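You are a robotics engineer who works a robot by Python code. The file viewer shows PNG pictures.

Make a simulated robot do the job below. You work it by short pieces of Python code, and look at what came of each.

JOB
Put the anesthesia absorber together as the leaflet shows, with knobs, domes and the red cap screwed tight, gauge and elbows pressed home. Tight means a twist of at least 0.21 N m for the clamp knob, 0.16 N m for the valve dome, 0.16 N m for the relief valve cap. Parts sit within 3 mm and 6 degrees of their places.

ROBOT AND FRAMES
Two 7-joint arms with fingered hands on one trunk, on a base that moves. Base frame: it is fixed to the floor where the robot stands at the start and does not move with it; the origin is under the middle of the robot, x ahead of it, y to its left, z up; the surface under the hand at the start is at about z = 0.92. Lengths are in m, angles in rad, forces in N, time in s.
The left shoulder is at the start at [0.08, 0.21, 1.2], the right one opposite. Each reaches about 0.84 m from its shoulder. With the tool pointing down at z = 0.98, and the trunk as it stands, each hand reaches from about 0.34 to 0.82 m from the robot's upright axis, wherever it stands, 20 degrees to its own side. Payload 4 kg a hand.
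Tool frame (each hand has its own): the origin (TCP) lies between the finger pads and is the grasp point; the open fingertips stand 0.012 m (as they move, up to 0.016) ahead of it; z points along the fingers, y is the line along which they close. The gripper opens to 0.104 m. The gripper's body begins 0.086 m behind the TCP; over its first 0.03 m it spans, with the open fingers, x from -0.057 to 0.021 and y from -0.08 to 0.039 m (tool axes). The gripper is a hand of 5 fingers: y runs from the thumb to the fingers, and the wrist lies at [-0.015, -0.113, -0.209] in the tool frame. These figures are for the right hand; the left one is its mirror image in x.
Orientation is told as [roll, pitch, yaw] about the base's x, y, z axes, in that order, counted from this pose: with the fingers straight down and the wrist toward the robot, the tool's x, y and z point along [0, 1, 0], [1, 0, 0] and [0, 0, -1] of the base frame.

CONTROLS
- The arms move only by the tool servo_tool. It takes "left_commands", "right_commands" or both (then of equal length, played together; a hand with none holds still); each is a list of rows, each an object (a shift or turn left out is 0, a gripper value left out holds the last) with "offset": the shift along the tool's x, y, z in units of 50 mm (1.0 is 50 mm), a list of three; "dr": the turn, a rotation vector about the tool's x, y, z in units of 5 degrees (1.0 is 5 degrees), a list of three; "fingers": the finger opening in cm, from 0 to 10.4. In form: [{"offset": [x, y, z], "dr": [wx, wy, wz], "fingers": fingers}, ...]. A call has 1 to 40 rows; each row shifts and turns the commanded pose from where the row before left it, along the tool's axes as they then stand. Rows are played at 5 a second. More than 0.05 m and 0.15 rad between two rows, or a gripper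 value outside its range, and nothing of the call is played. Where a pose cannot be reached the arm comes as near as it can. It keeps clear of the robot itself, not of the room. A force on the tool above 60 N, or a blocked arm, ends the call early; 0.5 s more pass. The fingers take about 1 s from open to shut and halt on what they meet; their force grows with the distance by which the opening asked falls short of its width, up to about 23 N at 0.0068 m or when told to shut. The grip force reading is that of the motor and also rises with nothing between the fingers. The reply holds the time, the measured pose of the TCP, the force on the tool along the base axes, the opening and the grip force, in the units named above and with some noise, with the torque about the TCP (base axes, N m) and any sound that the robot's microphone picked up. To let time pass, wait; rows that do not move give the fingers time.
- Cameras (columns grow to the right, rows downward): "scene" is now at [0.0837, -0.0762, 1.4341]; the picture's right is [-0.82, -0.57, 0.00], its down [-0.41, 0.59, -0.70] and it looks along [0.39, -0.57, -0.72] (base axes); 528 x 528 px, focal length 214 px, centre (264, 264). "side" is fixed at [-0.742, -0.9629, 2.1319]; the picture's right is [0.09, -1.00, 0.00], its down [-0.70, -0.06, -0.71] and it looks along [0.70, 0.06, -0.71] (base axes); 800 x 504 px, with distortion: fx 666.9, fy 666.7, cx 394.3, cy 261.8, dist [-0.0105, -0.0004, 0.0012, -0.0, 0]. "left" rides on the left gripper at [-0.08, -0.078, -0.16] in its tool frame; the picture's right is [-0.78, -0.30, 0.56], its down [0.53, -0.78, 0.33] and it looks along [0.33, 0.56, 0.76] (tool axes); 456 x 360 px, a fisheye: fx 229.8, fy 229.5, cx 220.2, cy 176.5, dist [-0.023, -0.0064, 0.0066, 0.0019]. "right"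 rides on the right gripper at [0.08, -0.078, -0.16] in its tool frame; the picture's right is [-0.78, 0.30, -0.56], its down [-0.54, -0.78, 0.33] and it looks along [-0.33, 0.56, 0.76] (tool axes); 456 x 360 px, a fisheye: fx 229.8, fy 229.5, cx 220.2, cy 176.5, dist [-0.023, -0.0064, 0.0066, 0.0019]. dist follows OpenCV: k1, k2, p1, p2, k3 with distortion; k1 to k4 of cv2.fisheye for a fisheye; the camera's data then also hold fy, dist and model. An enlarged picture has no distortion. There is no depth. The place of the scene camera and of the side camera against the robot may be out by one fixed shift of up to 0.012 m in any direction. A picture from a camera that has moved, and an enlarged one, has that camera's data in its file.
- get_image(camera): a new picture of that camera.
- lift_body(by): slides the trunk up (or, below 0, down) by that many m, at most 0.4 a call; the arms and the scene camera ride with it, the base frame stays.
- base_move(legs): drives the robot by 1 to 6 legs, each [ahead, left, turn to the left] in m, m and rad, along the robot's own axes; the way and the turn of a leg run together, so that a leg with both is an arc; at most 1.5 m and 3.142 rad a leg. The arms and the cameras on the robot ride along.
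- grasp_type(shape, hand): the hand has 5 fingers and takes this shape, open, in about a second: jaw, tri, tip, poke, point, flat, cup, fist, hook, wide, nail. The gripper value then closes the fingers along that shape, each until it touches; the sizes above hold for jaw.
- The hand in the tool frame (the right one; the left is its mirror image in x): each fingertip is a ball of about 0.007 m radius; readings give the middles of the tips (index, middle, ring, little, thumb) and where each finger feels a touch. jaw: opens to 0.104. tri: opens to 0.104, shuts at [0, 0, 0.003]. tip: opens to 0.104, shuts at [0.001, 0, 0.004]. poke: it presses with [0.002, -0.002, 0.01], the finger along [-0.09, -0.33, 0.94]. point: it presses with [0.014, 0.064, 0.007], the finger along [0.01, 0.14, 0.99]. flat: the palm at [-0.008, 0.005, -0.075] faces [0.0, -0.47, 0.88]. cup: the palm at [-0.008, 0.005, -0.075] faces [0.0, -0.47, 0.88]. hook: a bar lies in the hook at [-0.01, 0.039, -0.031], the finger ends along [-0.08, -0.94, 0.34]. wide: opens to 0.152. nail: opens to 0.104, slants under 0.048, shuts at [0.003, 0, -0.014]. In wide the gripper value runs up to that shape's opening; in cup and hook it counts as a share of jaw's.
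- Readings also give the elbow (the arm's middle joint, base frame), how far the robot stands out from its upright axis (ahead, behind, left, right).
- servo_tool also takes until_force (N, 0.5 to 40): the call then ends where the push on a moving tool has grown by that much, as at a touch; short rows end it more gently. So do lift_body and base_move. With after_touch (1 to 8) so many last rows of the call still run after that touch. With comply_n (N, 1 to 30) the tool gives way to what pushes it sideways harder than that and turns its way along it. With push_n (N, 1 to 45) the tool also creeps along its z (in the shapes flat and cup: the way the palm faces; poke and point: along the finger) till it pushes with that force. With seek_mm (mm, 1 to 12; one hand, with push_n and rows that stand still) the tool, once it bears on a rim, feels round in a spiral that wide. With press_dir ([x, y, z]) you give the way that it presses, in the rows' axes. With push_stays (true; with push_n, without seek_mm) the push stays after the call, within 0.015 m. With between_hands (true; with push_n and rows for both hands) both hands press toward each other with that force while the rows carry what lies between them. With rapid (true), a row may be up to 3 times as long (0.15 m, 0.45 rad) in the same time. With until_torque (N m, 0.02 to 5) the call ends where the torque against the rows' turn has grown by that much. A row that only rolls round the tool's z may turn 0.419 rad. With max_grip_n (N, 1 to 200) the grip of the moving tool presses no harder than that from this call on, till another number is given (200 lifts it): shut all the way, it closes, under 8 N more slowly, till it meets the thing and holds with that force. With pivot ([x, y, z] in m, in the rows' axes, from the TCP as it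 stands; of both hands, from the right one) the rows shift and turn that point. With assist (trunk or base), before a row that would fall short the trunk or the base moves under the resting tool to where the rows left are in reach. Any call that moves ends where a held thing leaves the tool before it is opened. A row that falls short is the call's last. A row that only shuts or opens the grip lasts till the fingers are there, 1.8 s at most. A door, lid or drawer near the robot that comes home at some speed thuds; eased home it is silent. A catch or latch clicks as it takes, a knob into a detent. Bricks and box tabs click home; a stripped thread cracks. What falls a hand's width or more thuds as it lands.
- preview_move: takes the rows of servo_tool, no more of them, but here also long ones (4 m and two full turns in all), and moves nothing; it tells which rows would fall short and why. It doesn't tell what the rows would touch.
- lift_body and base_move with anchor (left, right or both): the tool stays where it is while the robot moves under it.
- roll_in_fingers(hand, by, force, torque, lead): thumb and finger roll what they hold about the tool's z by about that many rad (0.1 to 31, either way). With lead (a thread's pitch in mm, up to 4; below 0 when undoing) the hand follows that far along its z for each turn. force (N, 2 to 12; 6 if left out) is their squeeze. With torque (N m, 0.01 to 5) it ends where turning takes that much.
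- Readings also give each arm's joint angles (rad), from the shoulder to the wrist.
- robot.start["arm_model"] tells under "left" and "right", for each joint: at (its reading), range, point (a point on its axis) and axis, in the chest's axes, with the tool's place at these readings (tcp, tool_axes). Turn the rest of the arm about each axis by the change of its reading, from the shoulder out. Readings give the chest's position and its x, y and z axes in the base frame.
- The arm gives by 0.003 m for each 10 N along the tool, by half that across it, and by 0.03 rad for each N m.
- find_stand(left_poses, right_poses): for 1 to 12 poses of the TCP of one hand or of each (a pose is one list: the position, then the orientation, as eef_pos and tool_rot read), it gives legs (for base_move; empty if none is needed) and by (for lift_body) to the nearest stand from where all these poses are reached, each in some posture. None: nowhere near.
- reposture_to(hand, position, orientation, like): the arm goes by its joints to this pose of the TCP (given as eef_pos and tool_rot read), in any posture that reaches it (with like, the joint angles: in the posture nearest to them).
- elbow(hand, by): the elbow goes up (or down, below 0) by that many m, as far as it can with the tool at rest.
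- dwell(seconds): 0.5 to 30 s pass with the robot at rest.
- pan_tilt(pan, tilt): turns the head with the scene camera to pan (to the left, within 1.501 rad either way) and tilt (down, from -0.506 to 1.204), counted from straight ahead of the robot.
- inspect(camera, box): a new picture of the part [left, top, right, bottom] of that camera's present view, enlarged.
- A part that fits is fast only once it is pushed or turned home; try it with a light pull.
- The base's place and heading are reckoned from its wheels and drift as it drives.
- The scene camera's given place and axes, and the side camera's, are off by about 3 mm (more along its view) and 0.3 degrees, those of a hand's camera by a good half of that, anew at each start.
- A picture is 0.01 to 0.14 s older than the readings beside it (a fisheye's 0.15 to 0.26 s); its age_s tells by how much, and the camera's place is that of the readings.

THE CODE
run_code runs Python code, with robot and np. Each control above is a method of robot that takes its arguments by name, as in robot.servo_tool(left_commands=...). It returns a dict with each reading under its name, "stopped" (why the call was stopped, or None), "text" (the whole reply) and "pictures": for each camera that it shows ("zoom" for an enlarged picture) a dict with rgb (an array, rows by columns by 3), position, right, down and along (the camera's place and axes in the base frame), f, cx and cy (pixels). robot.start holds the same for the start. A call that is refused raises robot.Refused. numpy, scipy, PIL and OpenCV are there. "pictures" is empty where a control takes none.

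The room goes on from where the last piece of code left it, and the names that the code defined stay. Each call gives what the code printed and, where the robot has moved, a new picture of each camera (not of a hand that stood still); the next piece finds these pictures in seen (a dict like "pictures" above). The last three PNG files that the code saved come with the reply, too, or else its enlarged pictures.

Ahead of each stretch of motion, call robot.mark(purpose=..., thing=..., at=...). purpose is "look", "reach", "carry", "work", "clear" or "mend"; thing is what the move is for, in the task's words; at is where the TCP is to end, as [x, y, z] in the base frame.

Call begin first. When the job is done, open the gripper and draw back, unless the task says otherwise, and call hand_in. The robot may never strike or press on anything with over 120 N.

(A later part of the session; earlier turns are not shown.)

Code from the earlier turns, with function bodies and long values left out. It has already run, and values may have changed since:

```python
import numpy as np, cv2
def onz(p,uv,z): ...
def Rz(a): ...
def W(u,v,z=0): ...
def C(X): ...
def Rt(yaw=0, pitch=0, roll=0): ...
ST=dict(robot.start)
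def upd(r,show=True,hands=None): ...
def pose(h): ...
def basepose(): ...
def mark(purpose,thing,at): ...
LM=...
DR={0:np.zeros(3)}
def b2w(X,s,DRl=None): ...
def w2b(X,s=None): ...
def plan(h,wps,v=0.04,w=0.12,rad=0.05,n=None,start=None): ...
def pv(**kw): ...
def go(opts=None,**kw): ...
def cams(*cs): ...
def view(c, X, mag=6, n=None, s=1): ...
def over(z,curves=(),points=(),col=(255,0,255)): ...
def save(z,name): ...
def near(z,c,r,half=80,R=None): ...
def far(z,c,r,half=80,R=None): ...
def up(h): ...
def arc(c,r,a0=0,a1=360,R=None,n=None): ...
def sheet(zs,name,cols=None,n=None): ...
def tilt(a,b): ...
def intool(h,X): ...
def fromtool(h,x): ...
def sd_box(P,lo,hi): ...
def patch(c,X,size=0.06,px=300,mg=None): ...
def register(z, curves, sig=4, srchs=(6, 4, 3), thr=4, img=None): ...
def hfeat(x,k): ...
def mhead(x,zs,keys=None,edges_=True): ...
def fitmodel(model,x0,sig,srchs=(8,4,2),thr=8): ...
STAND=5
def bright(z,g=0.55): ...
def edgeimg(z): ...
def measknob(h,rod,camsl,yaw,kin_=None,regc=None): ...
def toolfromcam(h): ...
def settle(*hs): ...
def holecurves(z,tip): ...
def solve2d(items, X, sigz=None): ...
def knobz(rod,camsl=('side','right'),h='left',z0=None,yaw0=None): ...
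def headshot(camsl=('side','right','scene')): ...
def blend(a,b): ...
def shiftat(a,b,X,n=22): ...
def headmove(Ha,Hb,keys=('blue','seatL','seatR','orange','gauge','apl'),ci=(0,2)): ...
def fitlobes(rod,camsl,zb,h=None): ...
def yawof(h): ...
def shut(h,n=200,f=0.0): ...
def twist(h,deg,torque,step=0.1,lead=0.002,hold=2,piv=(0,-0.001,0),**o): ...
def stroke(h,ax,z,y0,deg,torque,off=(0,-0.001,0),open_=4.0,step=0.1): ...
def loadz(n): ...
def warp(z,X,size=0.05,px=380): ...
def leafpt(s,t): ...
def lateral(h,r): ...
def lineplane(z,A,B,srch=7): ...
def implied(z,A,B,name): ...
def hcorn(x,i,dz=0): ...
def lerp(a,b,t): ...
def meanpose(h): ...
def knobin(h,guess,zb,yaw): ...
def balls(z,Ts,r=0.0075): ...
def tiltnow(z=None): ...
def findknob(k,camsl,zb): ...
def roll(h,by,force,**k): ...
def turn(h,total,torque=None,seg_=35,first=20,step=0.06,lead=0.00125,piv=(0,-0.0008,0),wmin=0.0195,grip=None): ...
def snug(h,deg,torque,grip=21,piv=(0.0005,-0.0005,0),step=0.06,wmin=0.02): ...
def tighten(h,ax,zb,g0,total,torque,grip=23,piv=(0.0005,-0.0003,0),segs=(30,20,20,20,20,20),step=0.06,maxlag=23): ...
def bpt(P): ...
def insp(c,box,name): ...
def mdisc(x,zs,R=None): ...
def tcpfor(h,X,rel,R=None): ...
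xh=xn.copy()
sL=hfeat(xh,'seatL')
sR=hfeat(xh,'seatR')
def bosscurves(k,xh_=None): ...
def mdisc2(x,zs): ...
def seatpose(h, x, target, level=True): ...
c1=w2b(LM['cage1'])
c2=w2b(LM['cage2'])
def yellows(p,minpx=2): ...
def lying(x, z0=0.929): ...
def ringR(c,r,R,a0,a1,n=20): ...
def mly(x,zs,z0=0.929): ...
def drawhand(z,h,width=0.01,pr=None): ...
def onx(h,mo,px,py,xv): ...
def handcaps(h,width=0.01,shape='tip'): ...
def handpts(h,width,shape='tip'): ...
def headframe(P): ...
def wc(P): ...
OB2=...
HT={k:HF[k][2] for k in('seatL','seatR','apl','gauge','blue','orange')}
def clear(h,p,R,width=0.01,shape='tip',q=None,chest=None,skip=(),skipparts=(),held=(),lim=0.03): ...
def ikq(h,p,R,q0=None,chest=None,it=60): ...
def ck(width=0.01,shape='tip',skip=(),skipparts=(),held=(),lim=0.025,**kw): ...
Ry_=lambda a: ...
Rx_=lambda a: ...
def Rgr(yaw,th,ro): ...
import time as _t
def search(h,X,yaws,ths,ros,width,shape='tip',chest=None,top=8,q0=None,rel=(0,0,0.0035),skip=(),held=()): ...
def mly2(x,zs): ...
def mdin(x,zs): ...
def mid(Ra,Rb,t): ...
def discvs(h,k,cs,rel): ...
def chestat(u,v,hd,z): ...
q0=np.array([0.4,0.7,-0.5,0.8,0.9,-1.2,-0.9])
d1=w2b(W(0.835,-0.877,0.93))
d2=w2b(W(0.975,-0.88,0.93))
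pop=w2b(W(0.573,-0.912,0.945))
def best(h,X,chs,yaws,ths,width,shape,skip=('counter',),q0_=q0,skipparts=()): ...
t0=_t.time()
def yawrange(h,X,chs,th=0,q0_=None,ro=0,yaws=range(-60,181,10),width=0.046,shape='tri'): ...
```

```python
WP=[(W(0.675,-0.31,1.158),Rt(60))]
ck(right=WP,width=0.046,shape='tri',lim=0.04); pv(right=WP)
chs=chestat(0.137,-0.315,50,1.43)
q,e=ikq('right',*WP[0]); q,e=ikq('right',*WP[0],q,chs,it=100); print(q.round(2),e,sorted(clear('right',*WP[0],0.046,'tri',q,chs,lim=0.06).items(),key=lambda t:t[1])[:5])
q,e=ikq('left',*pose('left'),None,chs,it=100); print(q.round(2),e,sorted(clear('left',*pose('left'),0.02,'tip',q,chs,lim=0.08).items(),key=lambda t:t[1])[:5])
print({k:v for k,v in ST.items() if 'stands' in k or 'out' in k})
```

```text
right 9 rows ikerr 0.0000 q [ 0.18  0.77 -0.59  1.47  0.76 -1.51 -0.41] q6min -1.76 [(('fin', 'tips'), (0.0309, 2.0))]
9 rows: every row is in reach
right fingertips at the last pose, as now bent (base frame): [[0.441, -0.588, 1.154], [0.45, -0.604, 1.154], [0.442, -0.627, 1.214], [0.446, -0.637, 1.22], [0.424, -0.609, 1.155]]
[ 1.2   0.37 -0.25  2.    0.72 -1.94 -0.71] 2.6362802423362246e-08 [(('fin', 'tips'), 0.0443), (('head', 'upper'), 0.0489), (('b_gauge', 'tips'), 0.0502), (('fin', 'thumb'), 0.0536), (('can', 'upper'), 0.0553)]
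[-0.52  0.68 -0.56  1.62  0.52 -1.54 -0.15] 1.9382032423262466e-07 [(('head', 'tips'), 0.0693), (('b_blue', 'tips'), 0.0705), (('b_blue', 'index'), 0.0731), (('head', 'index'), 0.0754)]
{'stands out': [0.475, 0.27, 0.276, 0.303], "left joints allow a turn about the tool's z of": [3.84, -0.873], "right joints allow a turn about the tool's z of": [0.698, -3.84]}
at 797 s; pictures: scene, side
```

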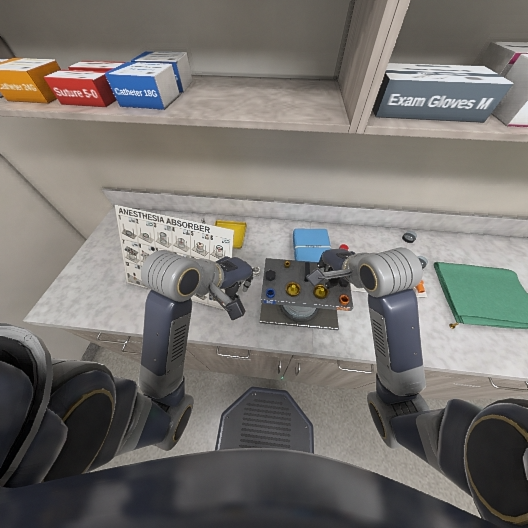

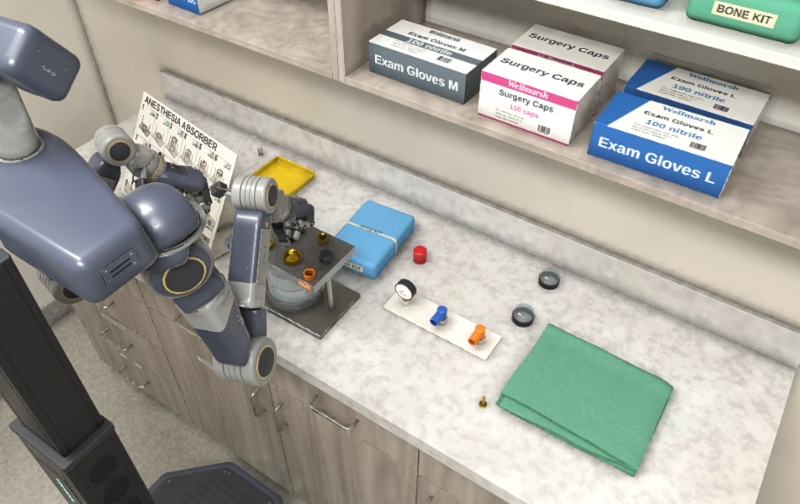

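```python
def ck2(h,start,wps,q=None,chest=None,width=0.046,shape='tri',skip=('counter',),skipparts=(),held=(),lim=0.035,rad=0.03,n=7):
    PP,RR=plan(h,wps,0.015,0.06,rad,start=start); best={};em=0;qs=[]
    for i,(p,R) in enumerate(zip(PP,RR)):
        q,e=ikq(h,p,R,q,chest,it=60 if i==0 else 20); em=max(em,e); qs.append(q)
        for k,d in clear(h,p,R,width,shape,q,chest,skip,skipparts,held,lim).items():
            if k not in best or d<best[k][0]: best[k]=(d,round(i/len(PP),2))
    qs=np.array(qs)
    print(h,'ikerr %.4f'%em,'q',q.round(2),'q6min %.2f q4 %.2f..%.2f q7min %.2f'%(qs[:,5].min(),qs[:,3].min(),qs[:,3].max(),qs[:,6].min()),sorted(best.items(),key=lambda t:t[1][0])[:n]); return q
def Rc_(yaw,th): return Rt(yaw)@Ry_(th)
A0=(W(0.715,-0.27,1.135),Rc_(60,8))
q=ck2('right',pose('right'),[(W(0.66,-0.32,1.155),Rc_(45,3)),A0])
g1=(c1-up(0.0005),Rc_(122,10)); g2=(c2-up(0.0005),Rc_(120,10))
q=ck2('right',A0,[(W(0.73,-0.225,1.07),Rc_(112,12)),(g1[0]+W(0.005,-0.005,0.05),g1[1]),g1],q,chs)
hl=[((0,0,0.011),0.02)]
for ys in(60,80,100):
    hs=(sL+up(0.027),Rc_(ys,10))
    q1=ck2('right',g1,[(g1[0]+W(0.005,-0.005,0.05),g1[1]),(W(0.72,-0.225,1.13),Rc_(110,12)),(W(0.62,-0.31,1.15),Rc_(ys+5,10)),(hs[0]+up(0.02),hs[1]),hs],q,chs,held=hl)
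```

```text
right ikerr 0.0000 q [ 0.05  0.91 -0.55  1.1   0.88 -1.39 -0.47] q6min -1.76 q4 1.10..2.16 q7min -0.47 [(('fin', 'tips'), (0.0295, 0.28))]
right ikerr 0.0000 q [ 0.79  0.77 -0.48  0.6   0.94 -1.63 -1.77] q6min -1.92 q4 0.60..1.74 q7min -1.77 [(('strut', 'index'), (0.0167, 0.96)), (('strut', 'tips'), (0.0177, 0.96)), (('b_seatR', 'upper'), (0.0257, 0.29)), (('head', 'upper'), (0.0276, 0.21)), (('fin', 'fore'), (0.0281, 0.96)), (('head', 'camera'), (0.0311, 0.96)), (('can', 'upper'), (0.0319, 0.21))]
right ikerr 0.0302 q [ 1.87  0.03 -0.72  2.18  0.78 -2.01 -0.84] q6min -2.01 q4 0.60..2.18 q7min -1.77 [(('b_seatL', 'held'), (-0.0036, 0.97)), (('head', 'held'), (0.0079, 0.97)), (('can', 'held'), (0.0079, 0.97)), (('b_gauge', 'held'), (0.0159, 0.69)), (('strut', 'index'), (0.0167, 0.0)), (('b_seatL', 'tips'), (0.0169, 0.97)), (('strut', 'tips'), (0.0177, 0.0))]
right ikerr 0.0338 q [ 1.87  0.39 -0.96  2.    1.12 -2.01 -0.79] q6min -2.01 q4 0.60..2.03 q7min -1.77 [(('b_seatL', 'held'), (-0.0036, 0.97)), (('head', 'held'), (0.0079, 0.97)), (('can', 'held'), (0.0079, 0.97)), (('b_gauge', 'held'), (0.0161, 0.67)), (('strut', 'index'), (0.0167, 0.0)), (('b_seatL', 'tips'), (0.0169, 0.97)), (('strut', 'tips'), (0.0177, 0.0))]
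right ikerr 0.0228 q [ 1.87  0.58 -1.13  1.9   1.35 -2.01 -0.95] q6min -2.01 q4 0.60..1.93 q7min -1.77 [(('b_seatL', 'held'), (-0.0036, 0.97)), (('head', 'held'), (0.0079, 0.97)), (('can', 'held'), (0.0079, 0.97)), (('b_gauge', 'held'), (0.016, 0.67)), (('strut', 'index'), (0.0167, 0.0)), (('b_seatL', 'tips'), (0.0169, 0.97)), (('strut', 'tips'), (0.0177, 0.0))]
at 797 s; pictures: none, as the robot has not moved
```

```python
for st in[(0.137,-0.315,40,1.425),(0.137,-0.315,44,1.43),(0.137,-0.315,44,1.445)]:
    chs=chestat(*st); print(st)
    q=ikq('right',*A0,np.array([0.05,0.91,-0.55,1.1,0.88,-1.39,-0.47]),chs,it=100)[0]; print('  A0',q.round(2))
    qa=ck2('right',A0,[(W(0.73,-0.225,1.07),Rc_(112,12)),(g1[0]+W(0.005,-0.005,0.05),g1[1]),g1],q,chs,n=4)
    g2=(c2-up(0.0005),Rc_(112,11))
    qb=ck2('right',A0,[(W(0.755,-0.28,1.07),Rc_(105,12)),(g2[0]+W(0.005,0.0,0.05),g2[1]),g2],q,chs,n=4)
    for ys in(15,35):
      for s_ in(sL,sR):
        hs=(s_+up(0.027),Rc_(ys,10))
        q1=ck2('right',g1,[(g1[0]+W(0.005,-0.005,0.05),g1[1]),(W(0.73,-0.235,1.10),Rc_(100,12)),(W(0.69,-0.27,1.145),Rc_(60,10)),(hs[0]+up(0.025),hs[1]),hs],qa,chs,held=hl,n=0)
```

```text
(0.137, -0.315, 40, 1.425)
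  A0 [ 0.88  0.53 -0.35  1.67  0.76 -1.74 -0.54]
right ikerr 0.0000 q [ 0.51  0.89 -0.53  0.4   1.04 -1.54 -1.78] q6min -1.83 q4 0.40..1.67 q7min -1.78 [(('strut', 'index'), (0.0167, 0.96)), (('strut', 'tips'), (0.0177, 0.96)), (('b_orange', 'upper'), (0.0294, 0.21)), (('head', 'camera'), (0.0311, 0.96))]
right ikerr 0.0000 q [ 0.65  0.93 -0.48  0.31  1.01 -1.55 -1.81] q6min -1.84 q4 0.31..1.67 q7min -1.81 [(('spay', 'thumb'), (0.013, 0.92)), (('spay', 'tips'), (0.015, 0.92)), (('b_orange', 'upper'), (0.0287, 0.2)), (('head', 'upper'), (0.0318, 0.12))]
right ikerr 0.0000 q [ 1.   -0.3  -0.29  2.48  0.24 -1.6  -0.17] q6min -1.84 q4 0.40..2.50 q7min -1.78 []
right ikerr 0.0000 q [ 1.28 -0.18 -0.07  2.41  0.55 -1.8  -0.47] q6min -1.92 q4 0.40..2.44 q7min -1.78 []
right ikerr 0.0000 q [ 1.1  -0.13 -0.24  2.37  0.53 -1.82 -0.47] q6min -1.92 q4 0.40..2.40 q7min -1.78 []
right ikerr 0.0082 q [ 1.87 -0.01 -0.61  2.28  0.72 -2.01 -0.7 ] q6min -2.01 q4 0.40..2.29 q7min -1.78 []
(0.137, -0.315, 44, 1.43)
  A0 [ 0.96  0.5  -0.31  1.7   0.75 -1.77 -0.59]
right ikerr 0.0000 q [ 0.62  0.84 -0.51  0.48  1.   -1.57 -1.78] q6min -1.86 q4 0.48..1.70 q7min -1.78 [(('strut', 'index'), (0.0167, 0.96)), (('strut', 'tips'), (0.0177, 0.96)), (('head', 'camera'), (0.0311, 0.96)), (('b_seatR', 'upper'), (0.0316, 0.29))]
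right ikerr 0.0000 q [ 0.76  0.89 -0.46  0.38  0.97 -1.57 -1.81] q6min -1.87 q4 0.38..1.70 q7min -1.81 [(('spay', 'thumb'), (0.013, 0.92)), (('spay', 'tips'), (0.015, 0.92)), (('head', 'upper'), (0.0324, 0.16)), (('b_orange', 'upper'), (0.0333, 0.24))]
right ikerr 0.0000 q [ 1.1  -0.35 -0.21  2.48  0.3  -1.59 -0.26] q6min -1.87 q4 0.48..2.51 q7min -1.78 []
right ikerr 0.0000 q [ 1.37 -0.19  0.01  2.39  0.6  -1.82 -0.55] q6min -1.93 q4 0.48..2.43 q7min -1.78 []
right ikerr 0.0000 q [ 1.19 -0.17 -0.17  2.38  0.57 -1.83 -0.55] q6min -1.93 q4 0.48..2.40 q7min -1.78 []
right ikerr 0.0159 q [ 1.87 -0.04 -0.47  2.26  0.72 -2.01 -0.79] q6min -2.01 q4 0.48..2.28 q7min -1.78 []
(0.137, -0.315, 44, 1.445)
  A0 [ 0.97  0.46 -0.31  1.68  0.73 -1.73 -0.62]
right ikerr 0.0000 q [ 0.59  0.86 -0.5   0.39  1.   -1.53 -1.83] q6min -1.83 q4 0.39..1.68 q7min -1.83 [(('strut', 'index'), (0.0167, 0.96)), (('strut', 'tips'), (0.0177, 0.96)), (('head', 'camera'), (0.0311, 0.96))]
right ikerr 0.0000 q [ 0.74  0.91 -0.45  0.27  0.97 -1.52 -1.87] q6min -1.84 q4 0.27..1.68 q7min -1.87 [(('spay', 'thumb'), (0.013, 0.92)), (('spay', 'tips'), (0.015, 0.92))]
right ikerr 0.0000 q [ 1.1  -0.4  -0.21  2.45  0.31 -1.51 -0.3 ] q6min -1.84 q4 0.39..2.49 q7min -1.83 []
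right ikerr 0.0000 q [ 1.37 -0.24  0.01  2.37  0.59 -1.75 -0.59] q6min -1.87 q4 0.39..2.40 q7min -1.83 []
right ikerr 0.0000 q [ 1.19 -0.22 -0.17  2.35  0.56 -1.77 -0.6 ] q6min -1.87 q4 0.39..2.38 q7min -1.83 []
right ikerr 0.0082 q [ 1.87 -0.07 -0.45  2.24  0.71 -2.   -0.84] q6min -2.01 q4 0.39..2.26 q7min -1.83 []
at 797 s; pictures: none, as the robot has not moved
```

```python
mark('reach','white cage',A0[0])
r=go(right=[(W(0.66,-0.32,1.157),Rc_(45,3)),A0],fingers=4.6,v=0.035)
settle('left','right'); before={h:pose(h) for h in('left','right')}
r=robot.base_move(legs=[[0,0,float(np.radians(41))]],anchor='both'); upd(r)
r=robot.pan_tilt(pan=-0.72,tilt=0.95); upd(r,show=False)
STAND+=1; DR[STAND]=DR[STAND-1].copy(); print(basepose())
settle('left','right'); cams()
zc=patch('scene',xh[:3],0.32,520); zd=patch('side',xh[:3],0.32,520); zl=patch('left',xh[:3],0.25,520); zr=patch('right',xh[:3],0.25,520)
sheet([over(z,[P for _,P in mhead(xh,[z])]) for z in(zc,zd,zl,zr)],'g2.png',2,520);
```

```text
t=799.3 stopped=None
 right uvz=[ 0.7129 -0.2724  1.1363] rpy=[ 7.6 -0.2 59.5] w=0.0432 gf=0.0 F=[0.5, -0.1, -0.2] T=[-0.01, 0.02, -0.01] q=[ 0.06  0.89 -0.57  1.13  0.87 -1.38 -0.45] el=[ 0.451 -0.535  1.231]
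 | right joints allow a turn about the tool's z of: [2.443, -0.873]
   right err uvz mm [-2.1 -2.4  1.3] deg [-0.02 -0.49 -0.47]
t=805.6 stopped=None
 left uvz=[ 0.4995 -0.198   1.1577] rpy=[  0.    0.  -30.1] w=0.0153 gf=0.1 F=[0.0, -0.1, 0.9] T=[0.0, 0.01, 0.04] q=[-0.46  0.57 -0.48  1.74  0.45 -1.6  -0.17] el=[ 0.194 -0.055  1.166]
 right uvz=[ 0.7143 -0.2711  1.1342] rpy=[ 7.8 -0.2 60. ] w=0.0432 gf=0.1 F=[1.0, 0.5, -0.1] T=[0.02, 0.02, 0.01] q=[ 0.96  0.48 -0.33  1.72  0.75 -1.76 -0.58] el=[ 0.459 -0.444  1.156]
(array([ 0.1426, -0.316 ]), np.float64(43.20101775286407), 1.4299)
at 807 s; pictures: scene, right, side, g2.png
```

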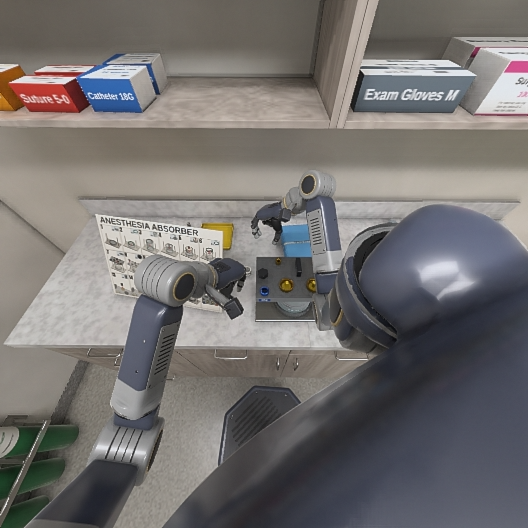

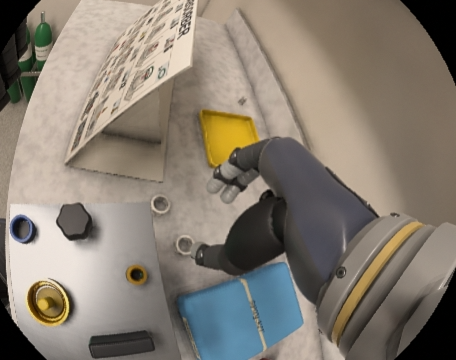

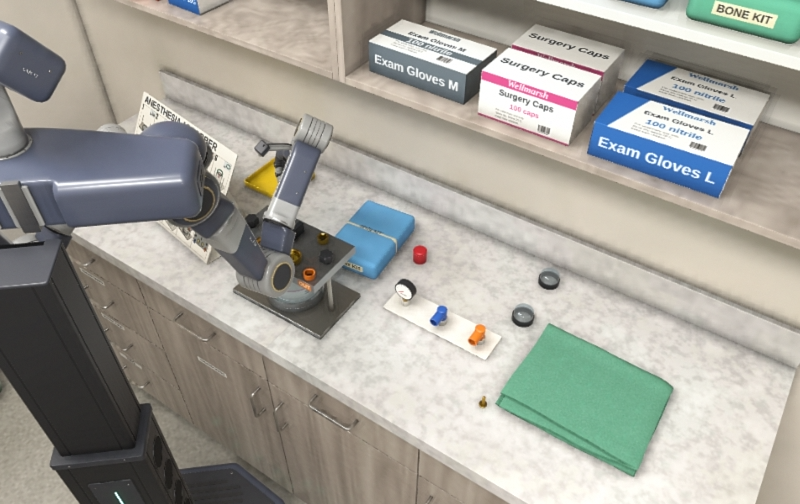

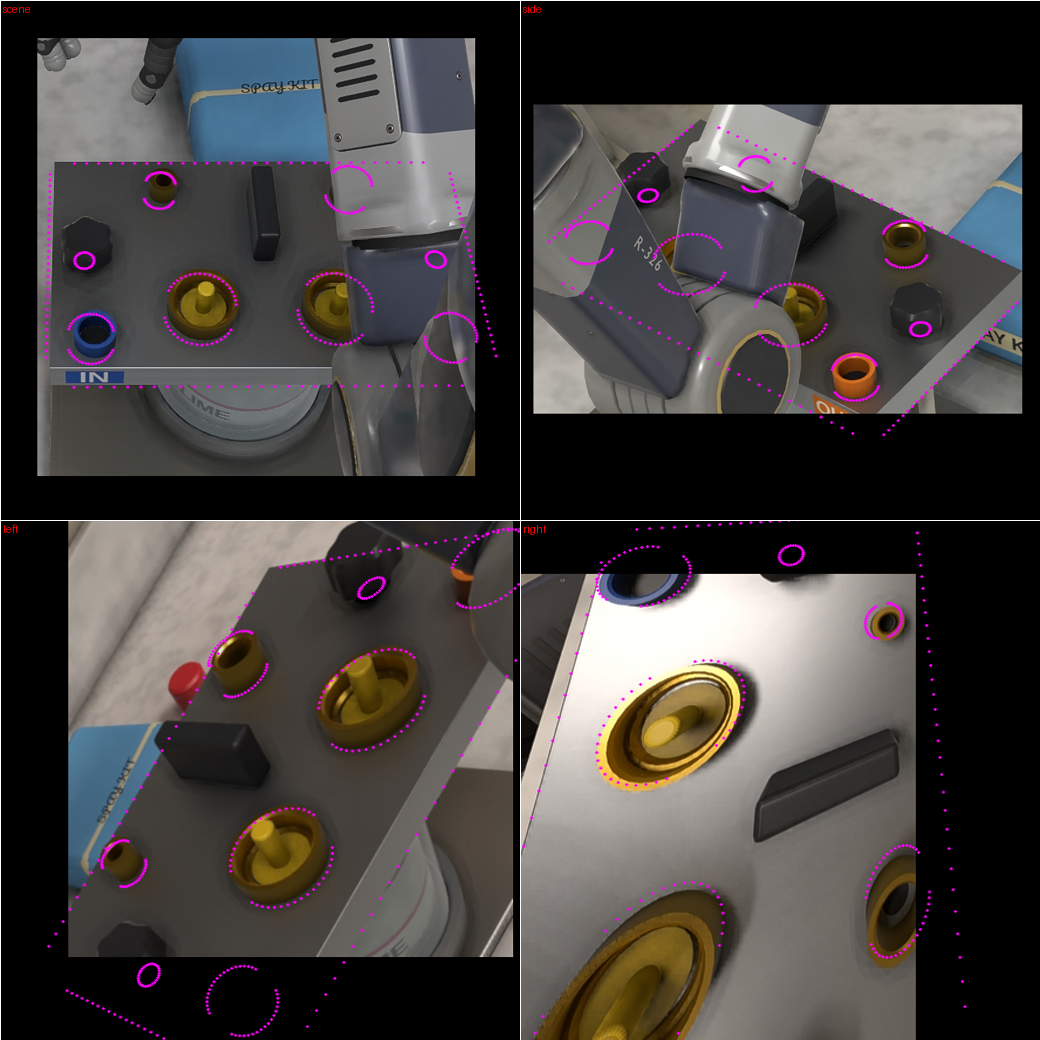

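```python
XHW=np.r_[b2w(xh[:3],5),xh[3],xh[4],xh[5]+DR[5][2]]
def redrift(xnew):
    # set this stand's drift so that the head stays where it is in the world
    global xh
    dth=XHW[5]-xnew[5]; c=np.array([0.33,-0.63,0]); d=XHW[:3]-((xnew[:3]-c)@Rz(dth).T+c)
    DR[STAND]=np.array([d[0],d[1],dth]); xh=np.r_[xnew[:2],xh[2:5],xnew[5]]; print('DR',DR[STAND]*1000,'head',C(xh[:3]),np.degrees(xh[5]))
for z in(zc,zl):
    x,q=fitmodel(lambda x:mhead(x,[z],keys=['seatL','seatR','apl','gauge','blue']),xh,[0.004,0.004,0.0002,0.0002,0.0002,0.01],srchs=(7,4,2)); print(z['cam'],(C(x[:3]-xh[:3])*1000).round(1),np.degrees(x[5]-xh[5]).round(2),q)
x,q=fitmodel(lambda x:mhead(x,[zc,zl],keys=['seatL','seatR','apl','gauge','blue']),xh,[0.004,0.004,0.0002,0.0002,0.0002,0.003],srchs=(7,4,2)); redrift(x)
sL=hfeat(xh,'seatL'); sR=hfeat(xh,'seatR'); c1=w2b(LM['cage1']); c2=w2b(LM['cage2'])
def mcage(x,zs,R=None,H=0.0226):
    o=[]; n=np.array([0,0,1.]) if R is None else R[:,2]
    for z in zs: o+=[(z,arc(x,0.0172,R=R,n=60)),(z,arc(x,0.0142,R=R,n=60)),(z,near(z,x-n*H,0.0172,70,R))]
    return o
zz=[];cs=[]
for c_ in(c1,c2):
    z=patch('right',c_-up(0.01),0.07,450); x,q=fitmodel(lambda x:mcage(x,[z]),c_,[0.004,0.004,0.0003],srchs=(12,6,3),thr=4); print(C(x),(C(x-c_)*1000).round(1),q); cs.append(x)
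    zz.append(over(z,[P for _,P in mcage(x,[z])]))
z=view('right',W(0.74,-0.23,0.93),2.2); zz.append(z)
ms=sheet(zz,'g2.png',2,450); save(z,'g3.png'); zR=z
```

```text
scene [ 2.1 -2.3 -0. ] -0.36 (218, 0.68)
left [ 0.3 -1.3 -0. ] -0.37 (194, 0.45)
DR [ -9.7237  -3.4492 -22.508 ] head [ 0.6005 -0.3758  1.0885] 2.2722228228461296
[ 0.7182 -0.1991  0.941 ] [-0.6  0.5 -0. ] (107, 0.57)
[ 0.7546 -0.2717  0.941 ] [-0.3  0.4 -0. ] (103, 0.41)
at 807 s; pictures: g2.png, g3.png
```

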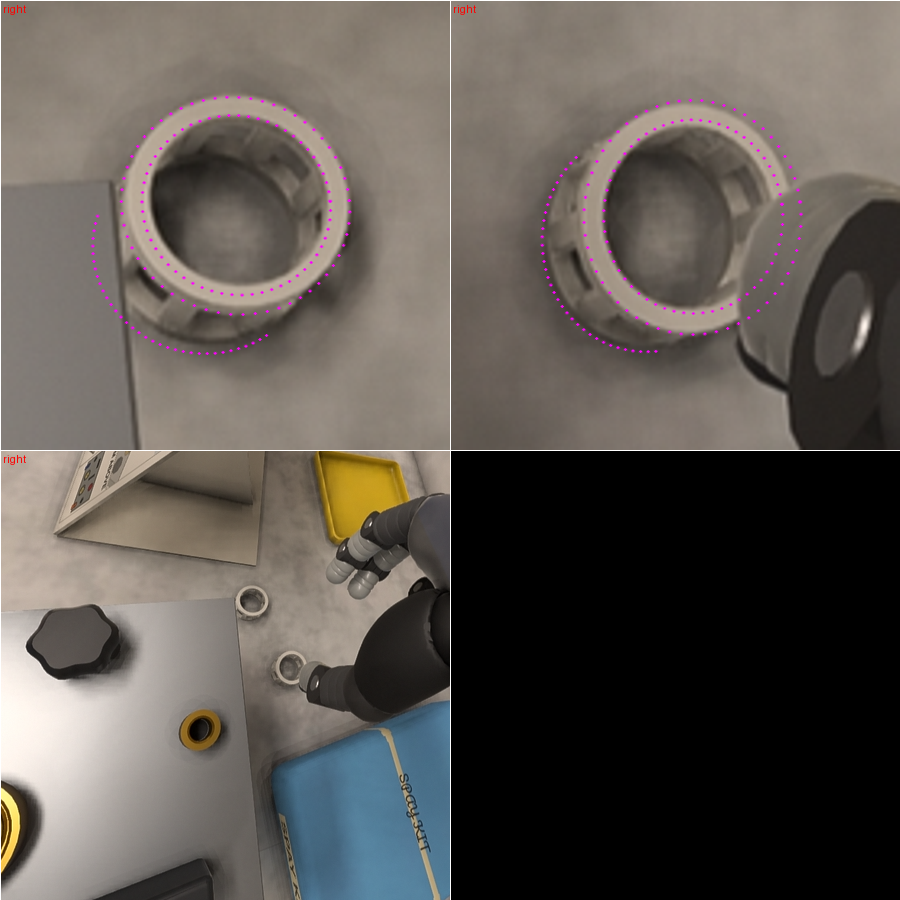

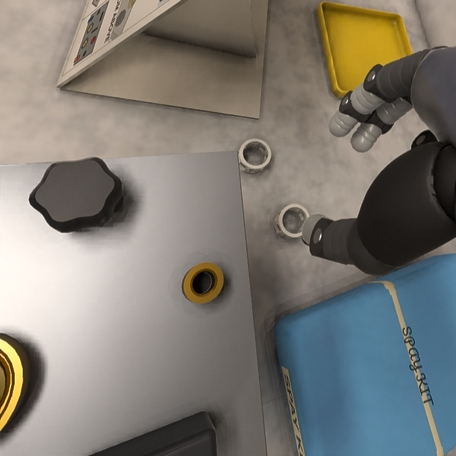

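```python
print('foot',C(onz(zR,(260,119),0.921)),C(onz(zR,(57,87),0.921)),'strut',C(onz(zR,(254,56),0.921)),'spay',C(onz(zR,(276,322),0.945)),C(onz(zR,(450,254),0.945)))
c1,c2=cs
def Rc_(yaw,th,ro=-2): return Rt(yaw)@Rx_(ro)@Ry_(th)
Rg=Rc_(120,10); ctr3=np.array([0,0,0.003])
g1=c1-up(0.0035)-Rg@ctr3
WP=[(W(0.73,-0.225,1.07),Rc_(110,12)),(g1+W(0.005,-0.005,0.06),Rg),(g1+up(0.018),Rg)]
ck2('right',pose('right'),WP+[(g1,Rg)],skip=('counter','strut'))
pv(right=WP,v=0.025,w=0.1,rad=0.03);
```

```text
foot [ 0.732  -0.1505  0.921 ] [ 0.5407 -0.1209  0.921 ] strut [ 0.731  -0.0642  0.921 ] spay [ 0.7245 -0.3582  0.945 ] [ 0.9434 -0.3345  0.945 ]
right ikerr 0.0000 q [ 0.61  0.84 -0.51  0.46  1.04 -1.56 -1.77] q6min -1.84 q4 0.46..1.72 q7min -1.77 [(('head', 'camera'), (0.0291, 0.96)), (('head', 'upper'), (0.0317, 0.19)), (('b_orange', 'upper'), (0.0322, 0.26)), (('b_seatR', 'upper'), (0.0322, 0.3)), (('fin', 'fore'), (0.0333, 0.96))]
16 rows: every row is in reach
right fingertips at the last pose, as now bent (base frame): [[0.519, -0.494, 0.956], [0.537, -0.493, 0.952], [0.563, -0.532, 1.007], [0.575, -0.533, 1.011], [0.529, -0.554, 0.953]]
at 807 s; pictures: scene, side
```

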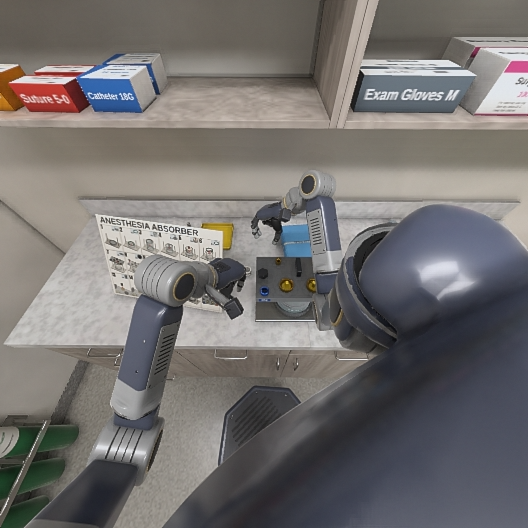

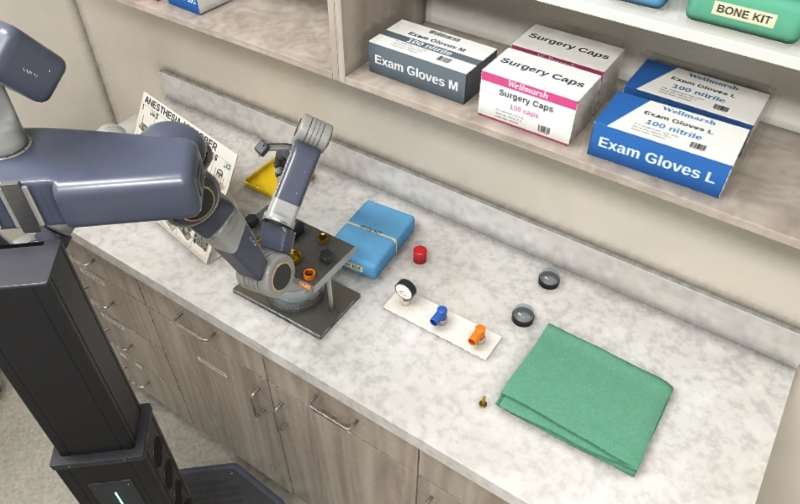

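```python
HT['seatL']=HT['seatR']=0.024
OB2['spay']=lambda P:sd_box(wc(P),[0.715,-0.52,0.9],[0.96,-0.355,0.96])
OB2['strut']=lambda P:sd_box(wc(P),[0.62,-0.085,0.9],[0.78,0.2,1.17])
OB2['foot']=lambda P:sd_box(wc(P),[0.54,-0.165,0.9],[0.74,0.2,0.923])
ck2('right',pose('right'),WP+[(g1,Rg)])
mark('reach','white cage',g1)
r=go(right=WP,v=0.025,w=0.1,rad=0.03,hold=3)
settle('right'); cams()
z=patch('right',c1-up(0.01),0.08,450); x,q=fitmodel(lambda x:mcage(x,[z]),c1,[0.004,0.004,0.0003],srchs=(12,6,3),thr=4); print(C(x),(C(x-c1)*1000).round(1),q,intool('right',x)); print(ST['right_fingertips'])
sheet([over(z,[P for _,P in mcage(x,[z])]),patch('left',c1,0.12,450),patch('scene',c1,0.12,450)],'g2.png',3,450);
```

```text
right ikerr 0.0000 q [ 0.61  0.84 -0.51  0.46  1.04 -1.56 -1.77] q6min -1.84 q4 0.46..1.72 q7min -1.77 [(('foot', 'tips'), (0.0122, 0.96)), (('foot', 'index'), (0.0171, 0.96)), (('b_seatR', 'upper'), (0.0217, 0.33)), (('head', 'camera'), (0.0291, 0.96)), (('b_seatR', 'fore'), (0.0297, 0.33)), (('head', 'upper'), (0.0317, 0.19)), (('b_orange', 'upper'), (0.0322, 0.26))]
t=811.6 stopped=None
 right uvz=[ 0.7175 -0.197   0.9568] rpy=[ 10.2  -2.2 119.9] w=0.0432 gf=0.1 F=[0.2, -0.5, 0.0] T=[0.0, 0.02, 0.0] q=[ 0.62  0.81 -0.48  0.56  1.   -1.61 -1.72] el=[ 0.549 -0.395  1.21 ]
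 | left_mean force: [-0.03, 0.21, 0.1]
 | right_mean force: [0.08, -0.12, -0.28]
 | right joints allow a turn about the tool's z of: [2.618, -0.349]
   right err uvz mm [-1.2  2.  -1.7] deg [ 0.05  0.26 -0.13]
[ 0.7187 -0.1988  0.9409] [ 0.5  0.3 -0.1] (107, 0.47) [-0.0034 -0.002   0.0174]
[[0.0094, 0.0307, 0.0043], [-0.0088, 0.0301, 0.0037], [-0.0254, -0.0076, -0.0564], [-0.0358, -0.0086, -0.0613], [0.0, -0.0309, 0.0029]]
at 812 s; pictures: scene, right, side, g2.png
```

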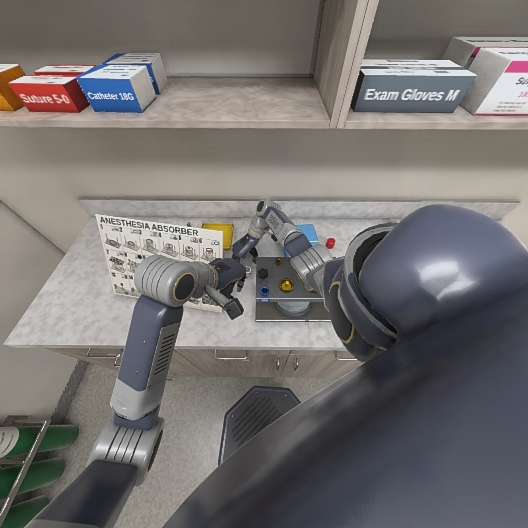

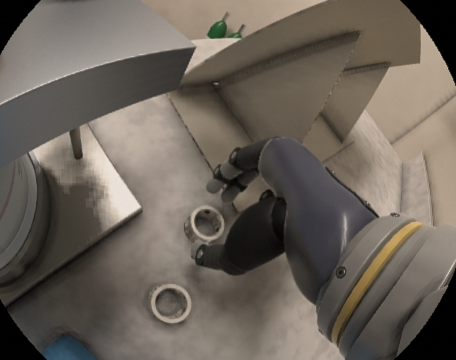

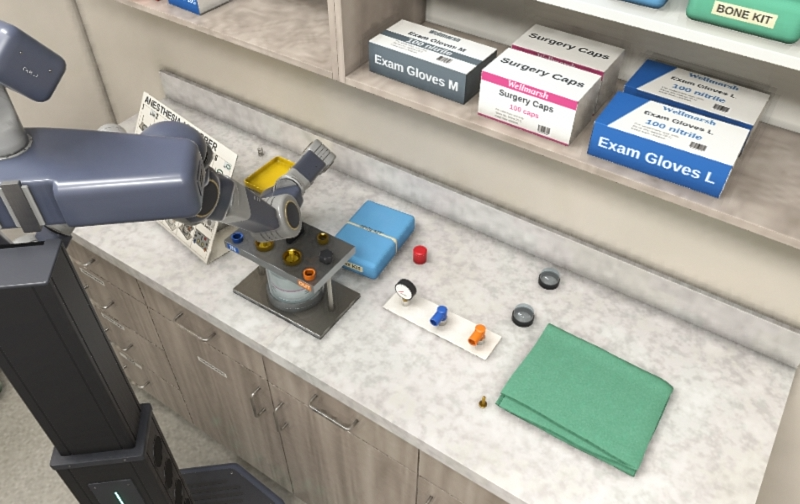

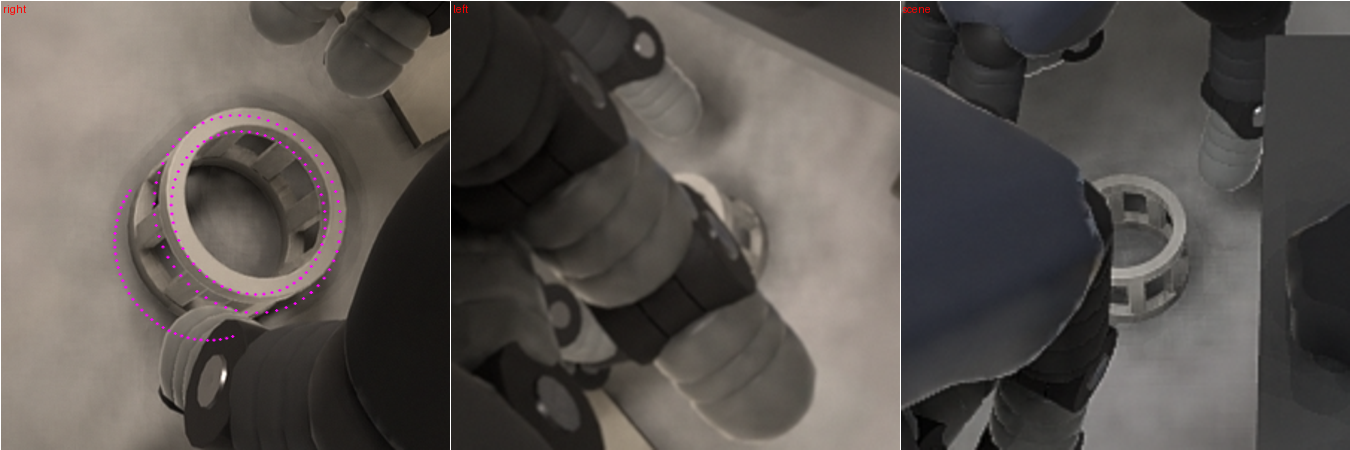

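```python
CG=[0.0166,0.0132,0.0215]
def mcage(x,zs,R=None,g=None):
    ro,ri,H=CG if g is None else g
    o=[]; n=np.array([0,0,1.]) if R is None else R[:,2]
    for z in zs: o+=[(z,far(z,x,ro,95,R)),(z,near(z,x,ri,80,R)),(z,far(z,x,ri,80,R)),(z,near(z,x-n*H,ro,70,R))]
    return o
z2=patch('right',c2-up(0.01),0.08,450); zc=patch('scene',c1-up(0.01),0.08,450)
xi=onz(z,(256,203),0.941)
y,q=fitmodel(lambda y:mcage(y[:3],[z],g=y[6:9])+mcage(y[3:6],[z2],g=y[6:9]),np.r_[xi,c2,CG],[0.003,0.003,0.0002]*2+[0.001,0.001,0.002],srchs=(7,4,3,2),thr=4); print(C(y[:3]),C(y[3:6]),y[6:],q)
CG=list(y[6:9])
xs,q=fitmodel(lambda x:mcage(x,[zc]),y[:3],[0.003,0.003,0.0002],srchs=(10,5,3),thr=4); print('scene',C(xs),q)
sheet([over(z,[P for _,P in mcage(y[:3],[z])]),over(z2,[P for _,P in mcage(y[3:6],[z2])]),over(zc,[P for _,P in mcage(xs,[zc])])],'g2.png',3,450);
c1=y[:3].copy(); c2=y[3:6].copy(); print(intool('right',c1))
```

```text
[ 0.7181 -0.1963  0.941 ] [ 0.7541 -0.2705  0.941 ] [0.0167 0.0135 0.0219] (257, 0.24)
scene [ 0.7183 -0.1981  0.941 ] (115, 0.23)
[-0.0041  0.0004  0.0173]
at 812 s; pictures: g2.png
```

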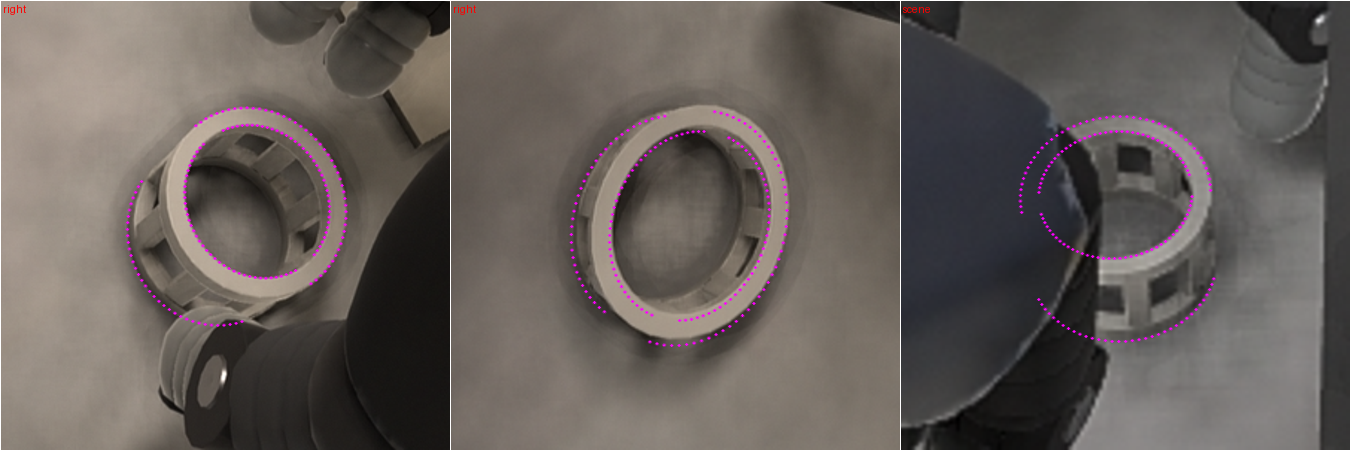

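```python
Rg=pose('right')[1]; g1=c1-up(0.0045)-Rg@np.array([0,0.0,0.0035])
r=go(right=[(g1,Rg)],v=0.008,hold=2); settle('right'); print(intool('right',c1-up(0.0045)))
r=robot.servo_tool(right_commands=[{'fingers':0.0}],max_grip_n=4); upd(r,hands=['right']); settle('right'); print(ST['right_fingertips']); cams()
z=patch('right',c1-up(0.01),0.08,450); zc=patch('scene',c1-up(0.01),0.08,450)
sheet([over(z,[P for _,P in mcage(c1,[z])]),bright(zc)],'g2.png',3,450);
```

```text
t=813.0 stopped=None
 right uvz=[ 0.719  -0.197   0.9384] rpy=[ 10.2  -2.2 119.9] w=0.0432 gf=0.1 F=[-0.6, 0.2, 0.3] T=[0.02, 0.0, 0.03] q=[ 0.59  0.84 -0.47  0.45  1.01 -1.55 -1.78] el=[ 0.554 -0.389  1.217]
 | left_mean force: [-0.11, 0.3, -0.19]
 | right_mean force: [-0.05, -0.11, -0.06]
 | right joints allow a turn about the tool's z of: [2.793, -0.175]
   right err uvz mm [ 0.2 -0.9 -1.6] deg [ 0. -0. -0.]
[-0.0008 -0.0001  0.0021]
t=814.5 stopped=None
 right uvz=[ 0.7189 -0.1969  0.9383] rpy=[ 10.2  -2.2 119.9] w=0.0275 gf=4.1 F=[0.0, -0.3, -0.1] T=[0.02, -0.01, 0.04] q=[ 0.59  0.84 -0.47  0.45  1.01 -1.55 -1.78] el=[ 0.554 -0.389  1.217]
 | left_mean force: [-0.04, 0.08, 0.02]
 | right_mean force: [0.03, -0.01, 0.12]
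 | right_touch: [[0.0072, 0.0158, 0.0025], [-0.0054, 0.0146, 0.0043], -, -, [0.0006, -0.0159, 0.001]]
 | right joints allow a turn about the tool's z of: [2.793, -0.175]
[[0.0088, 0.0209, 0.0044], [-0.0098, 0.0204, 0.0032], [-0.0249, -0.0068, -0.0594], [-0.0358, -0.0078, -0.0662], [0.0001, -0.021, 0.0026]]
at 815 s; pictures: scene, right, side, g2.png
```

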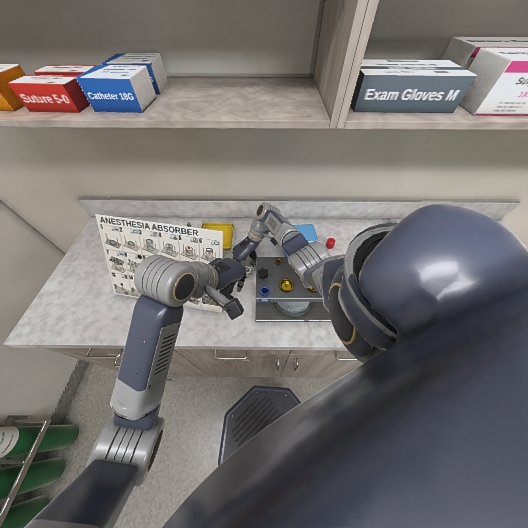

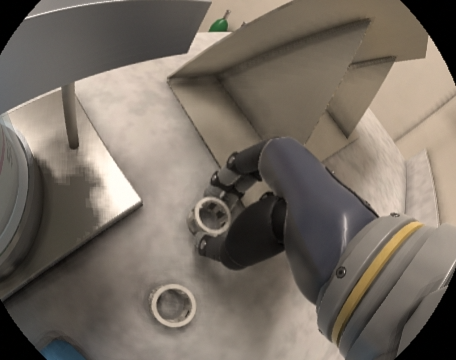

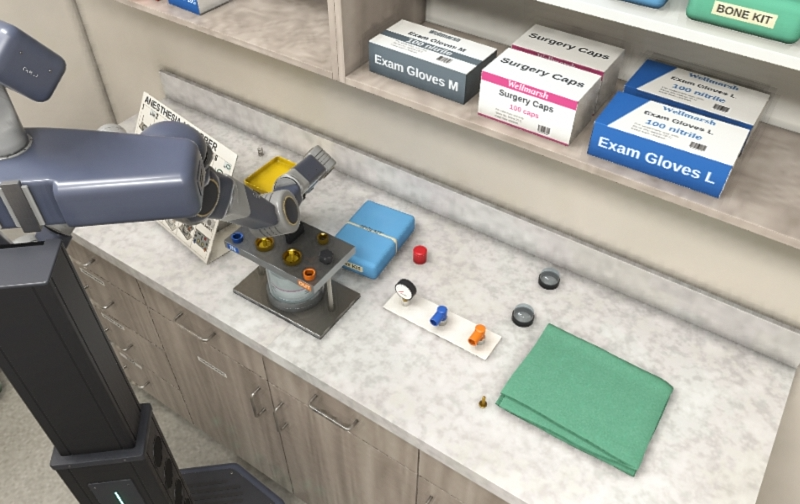

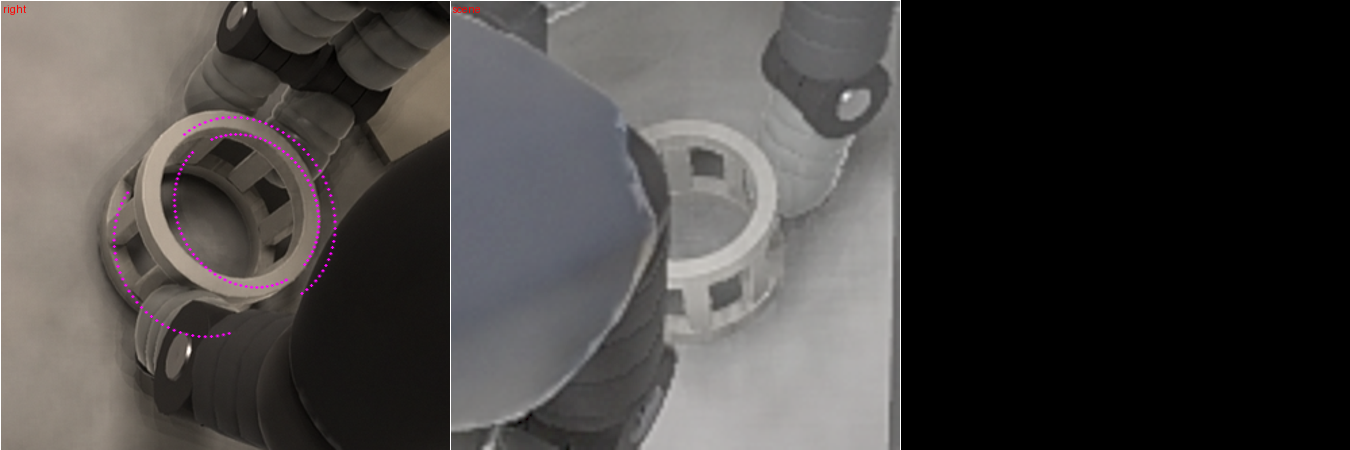

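```python
p_,R_=pose('right'); relc=R_.T@(c1-up(0.022)-p_); relc[:2]=(R_.T@up(-0.017))[:2]+[0,0.0005]; print(relc)
Rs_=Rz(np.radians(18-120))@R_
hov=sL+up(0.005)-Rs_@relc
WP=[(p_+W(0.004,-0.004,0.05),R_),(W(0.73,-0.235,1.10),Rc_(100,12)),(W(0.69,-0.275,1.15),Rc_(60,10)),(hov+up(0.028),Rs_),(hov,Rs_)]
hl=[(relc+[0.013*np.cos(a),0.013*np.sin(a),-0.003],0.004) for a in np.arange(0,6.2,0.8)]
ck2('right',pose('right'),WP,held=hl,width=0.03,skip=('counter','foot','b_seatL'),rad=0.025)
pv(right=WP,v=0.03,w=0.12,rad=0.025);
```

```text
[-0.003  -0.0001  0.0191]
right ikerr 0.0000 q [ 1.07 -0.39 -0.17  2.48  0.37 -1.53 -0.34] q6min -1.86 q4 0.44..2.52 q7min -1.78 [(('head', 'held'), (0.0134, 0.97)), (('can', 'held'), (0.0134, 0.97)), (('b_seatR', 'upper'), (0.0209, 0.4)), (('head', 'tips'), (0.0244, 0.97)), (('can', 'tips'), (0.0244, 0.97)), (('fin', 'tips'), (0.026, 0.97)), (('knobL', 'held'), (0.0271, 0.75))]
21 rows: every row is in reach
right fingertips at the last pose, as now bent (base frame): [[0.347, -0.564, 1.122], [0.343, -0.582, 1.119], [0.309, -0.602, 1.178], [0.306, -0.614, 1.182], [0.304, -0.565, 1.12]]
at 815 s; pictures: scene, side
```

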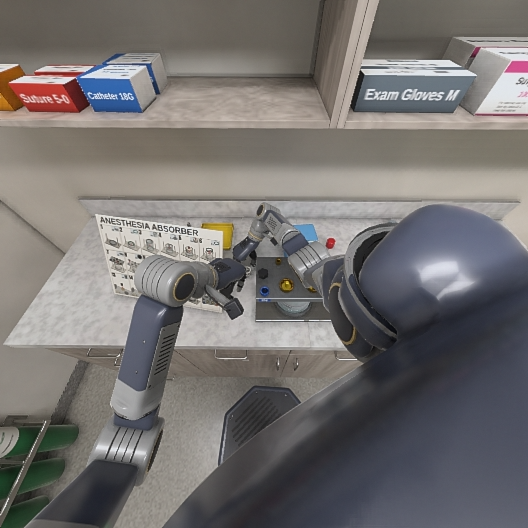

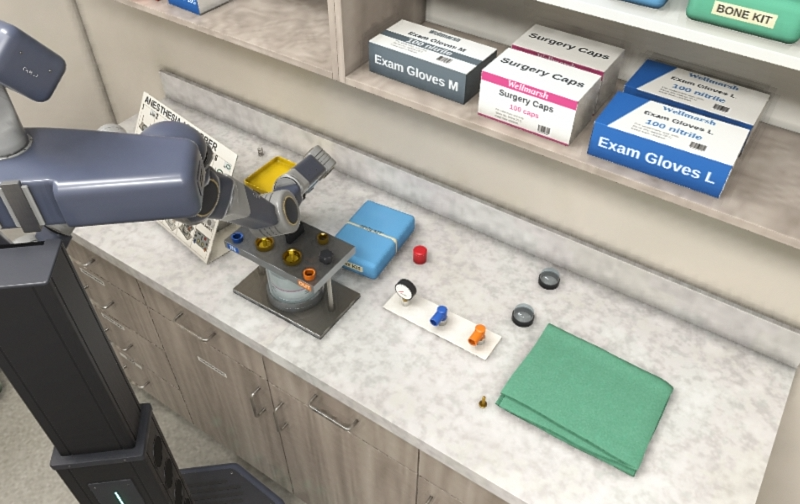

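```python
Rs_=Rz(np.radians(27-120))@R_; hov=sL+up(0.005)-Rs_@relc
WP=WP[:3]+[(hov+up(0.028),Rs_),(hov,Rs_)]
mark('carry','white cage',hov)
r=go(right=WP,v=0.03,w=0.12,rad=0.025,hold=3)
settle('right'); cams()
def mcage2(x,zs):
    R=tilt(x[3],x[4]); return mcage(x[:3]+R[:,2]*CG[2],zs,R)
def cagevs(h,k,cs,rel,x0=None):
    X=fromtool(h,rel); zs=[register(patch(c,X,0.09,400),bosscurves(k),sig=8,srchs=(12,6,3)) for c in cs]
    x,q=fitmodel(lambda x:mcage2(x,zs),np.r_[X,0,0] if x0 is None else x0,[0.003,0.003,0.003,0.1,0.1],srchs=(8,5,3,2),thr=5)
    print('cage-seat uvz mm',(C(x[:3]-hfeat(xh,k))*1000).round(1),'tilt',np.degrees(x[3:]).round(1),q,'in tool',intool(h,x[:3]))
    sheet([over(over(bright(z),bosscurves(k)(z),col=(0,255,255)),[P for _,P in mcage2(x,[z])]) for z in zs],'g2.png',2,400)
    return x
xd=cagevs('right','seatL',('left','right','scene','side'),relc)
```

```text
t=819.3 stopped=None
 right uvz=[ 0.5624 -0.3359  1.1236] rpy=[10.  -2.5 27.1] w=0.0267 gf=4.1 F=[0.0, 0.3, 0.4] T=[0.03, 0.01, -0.04] q=[ 1.16 -0.32 -0.17  2.43  0.51 -1.65 -0.51] el=[ 0.239 -0.372  1.15 ]
 | left_mean force: [0.15, -0.09, 0.1]
 | right_mean force: [-0.14, 0.21, -0.19]
 | right_touch: [[0.0067, 0.0156, 0.0036], [-0.0065, 0.0154, 0.0042], -, -, [0.0017, -0.0162, 0.0009]]
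 | right joints allow a turn about the tool's z of: [1.222, -0.698]
   right err uvz mm [ 1.2  2.3 -1. ] deg [ 0.   -0.38  0.23]
  shift left [-3.6  3.1] (83, 0.21)
  shift right [ 0.5 -6.5] (69, 0.5)
  shift scene [-1.2 -7. ] (68, 0.35)
  shift side [ 3.8 -5.3] (78, 0.26)
cage-seat uvz mm [0.6 1.3 5.2] tilt [2.9 2.3] (378, 0.45) in tool [-0.0018 -0.0004  0.0196]
at 819 s; pictures: scene, right, side, g2.png
```

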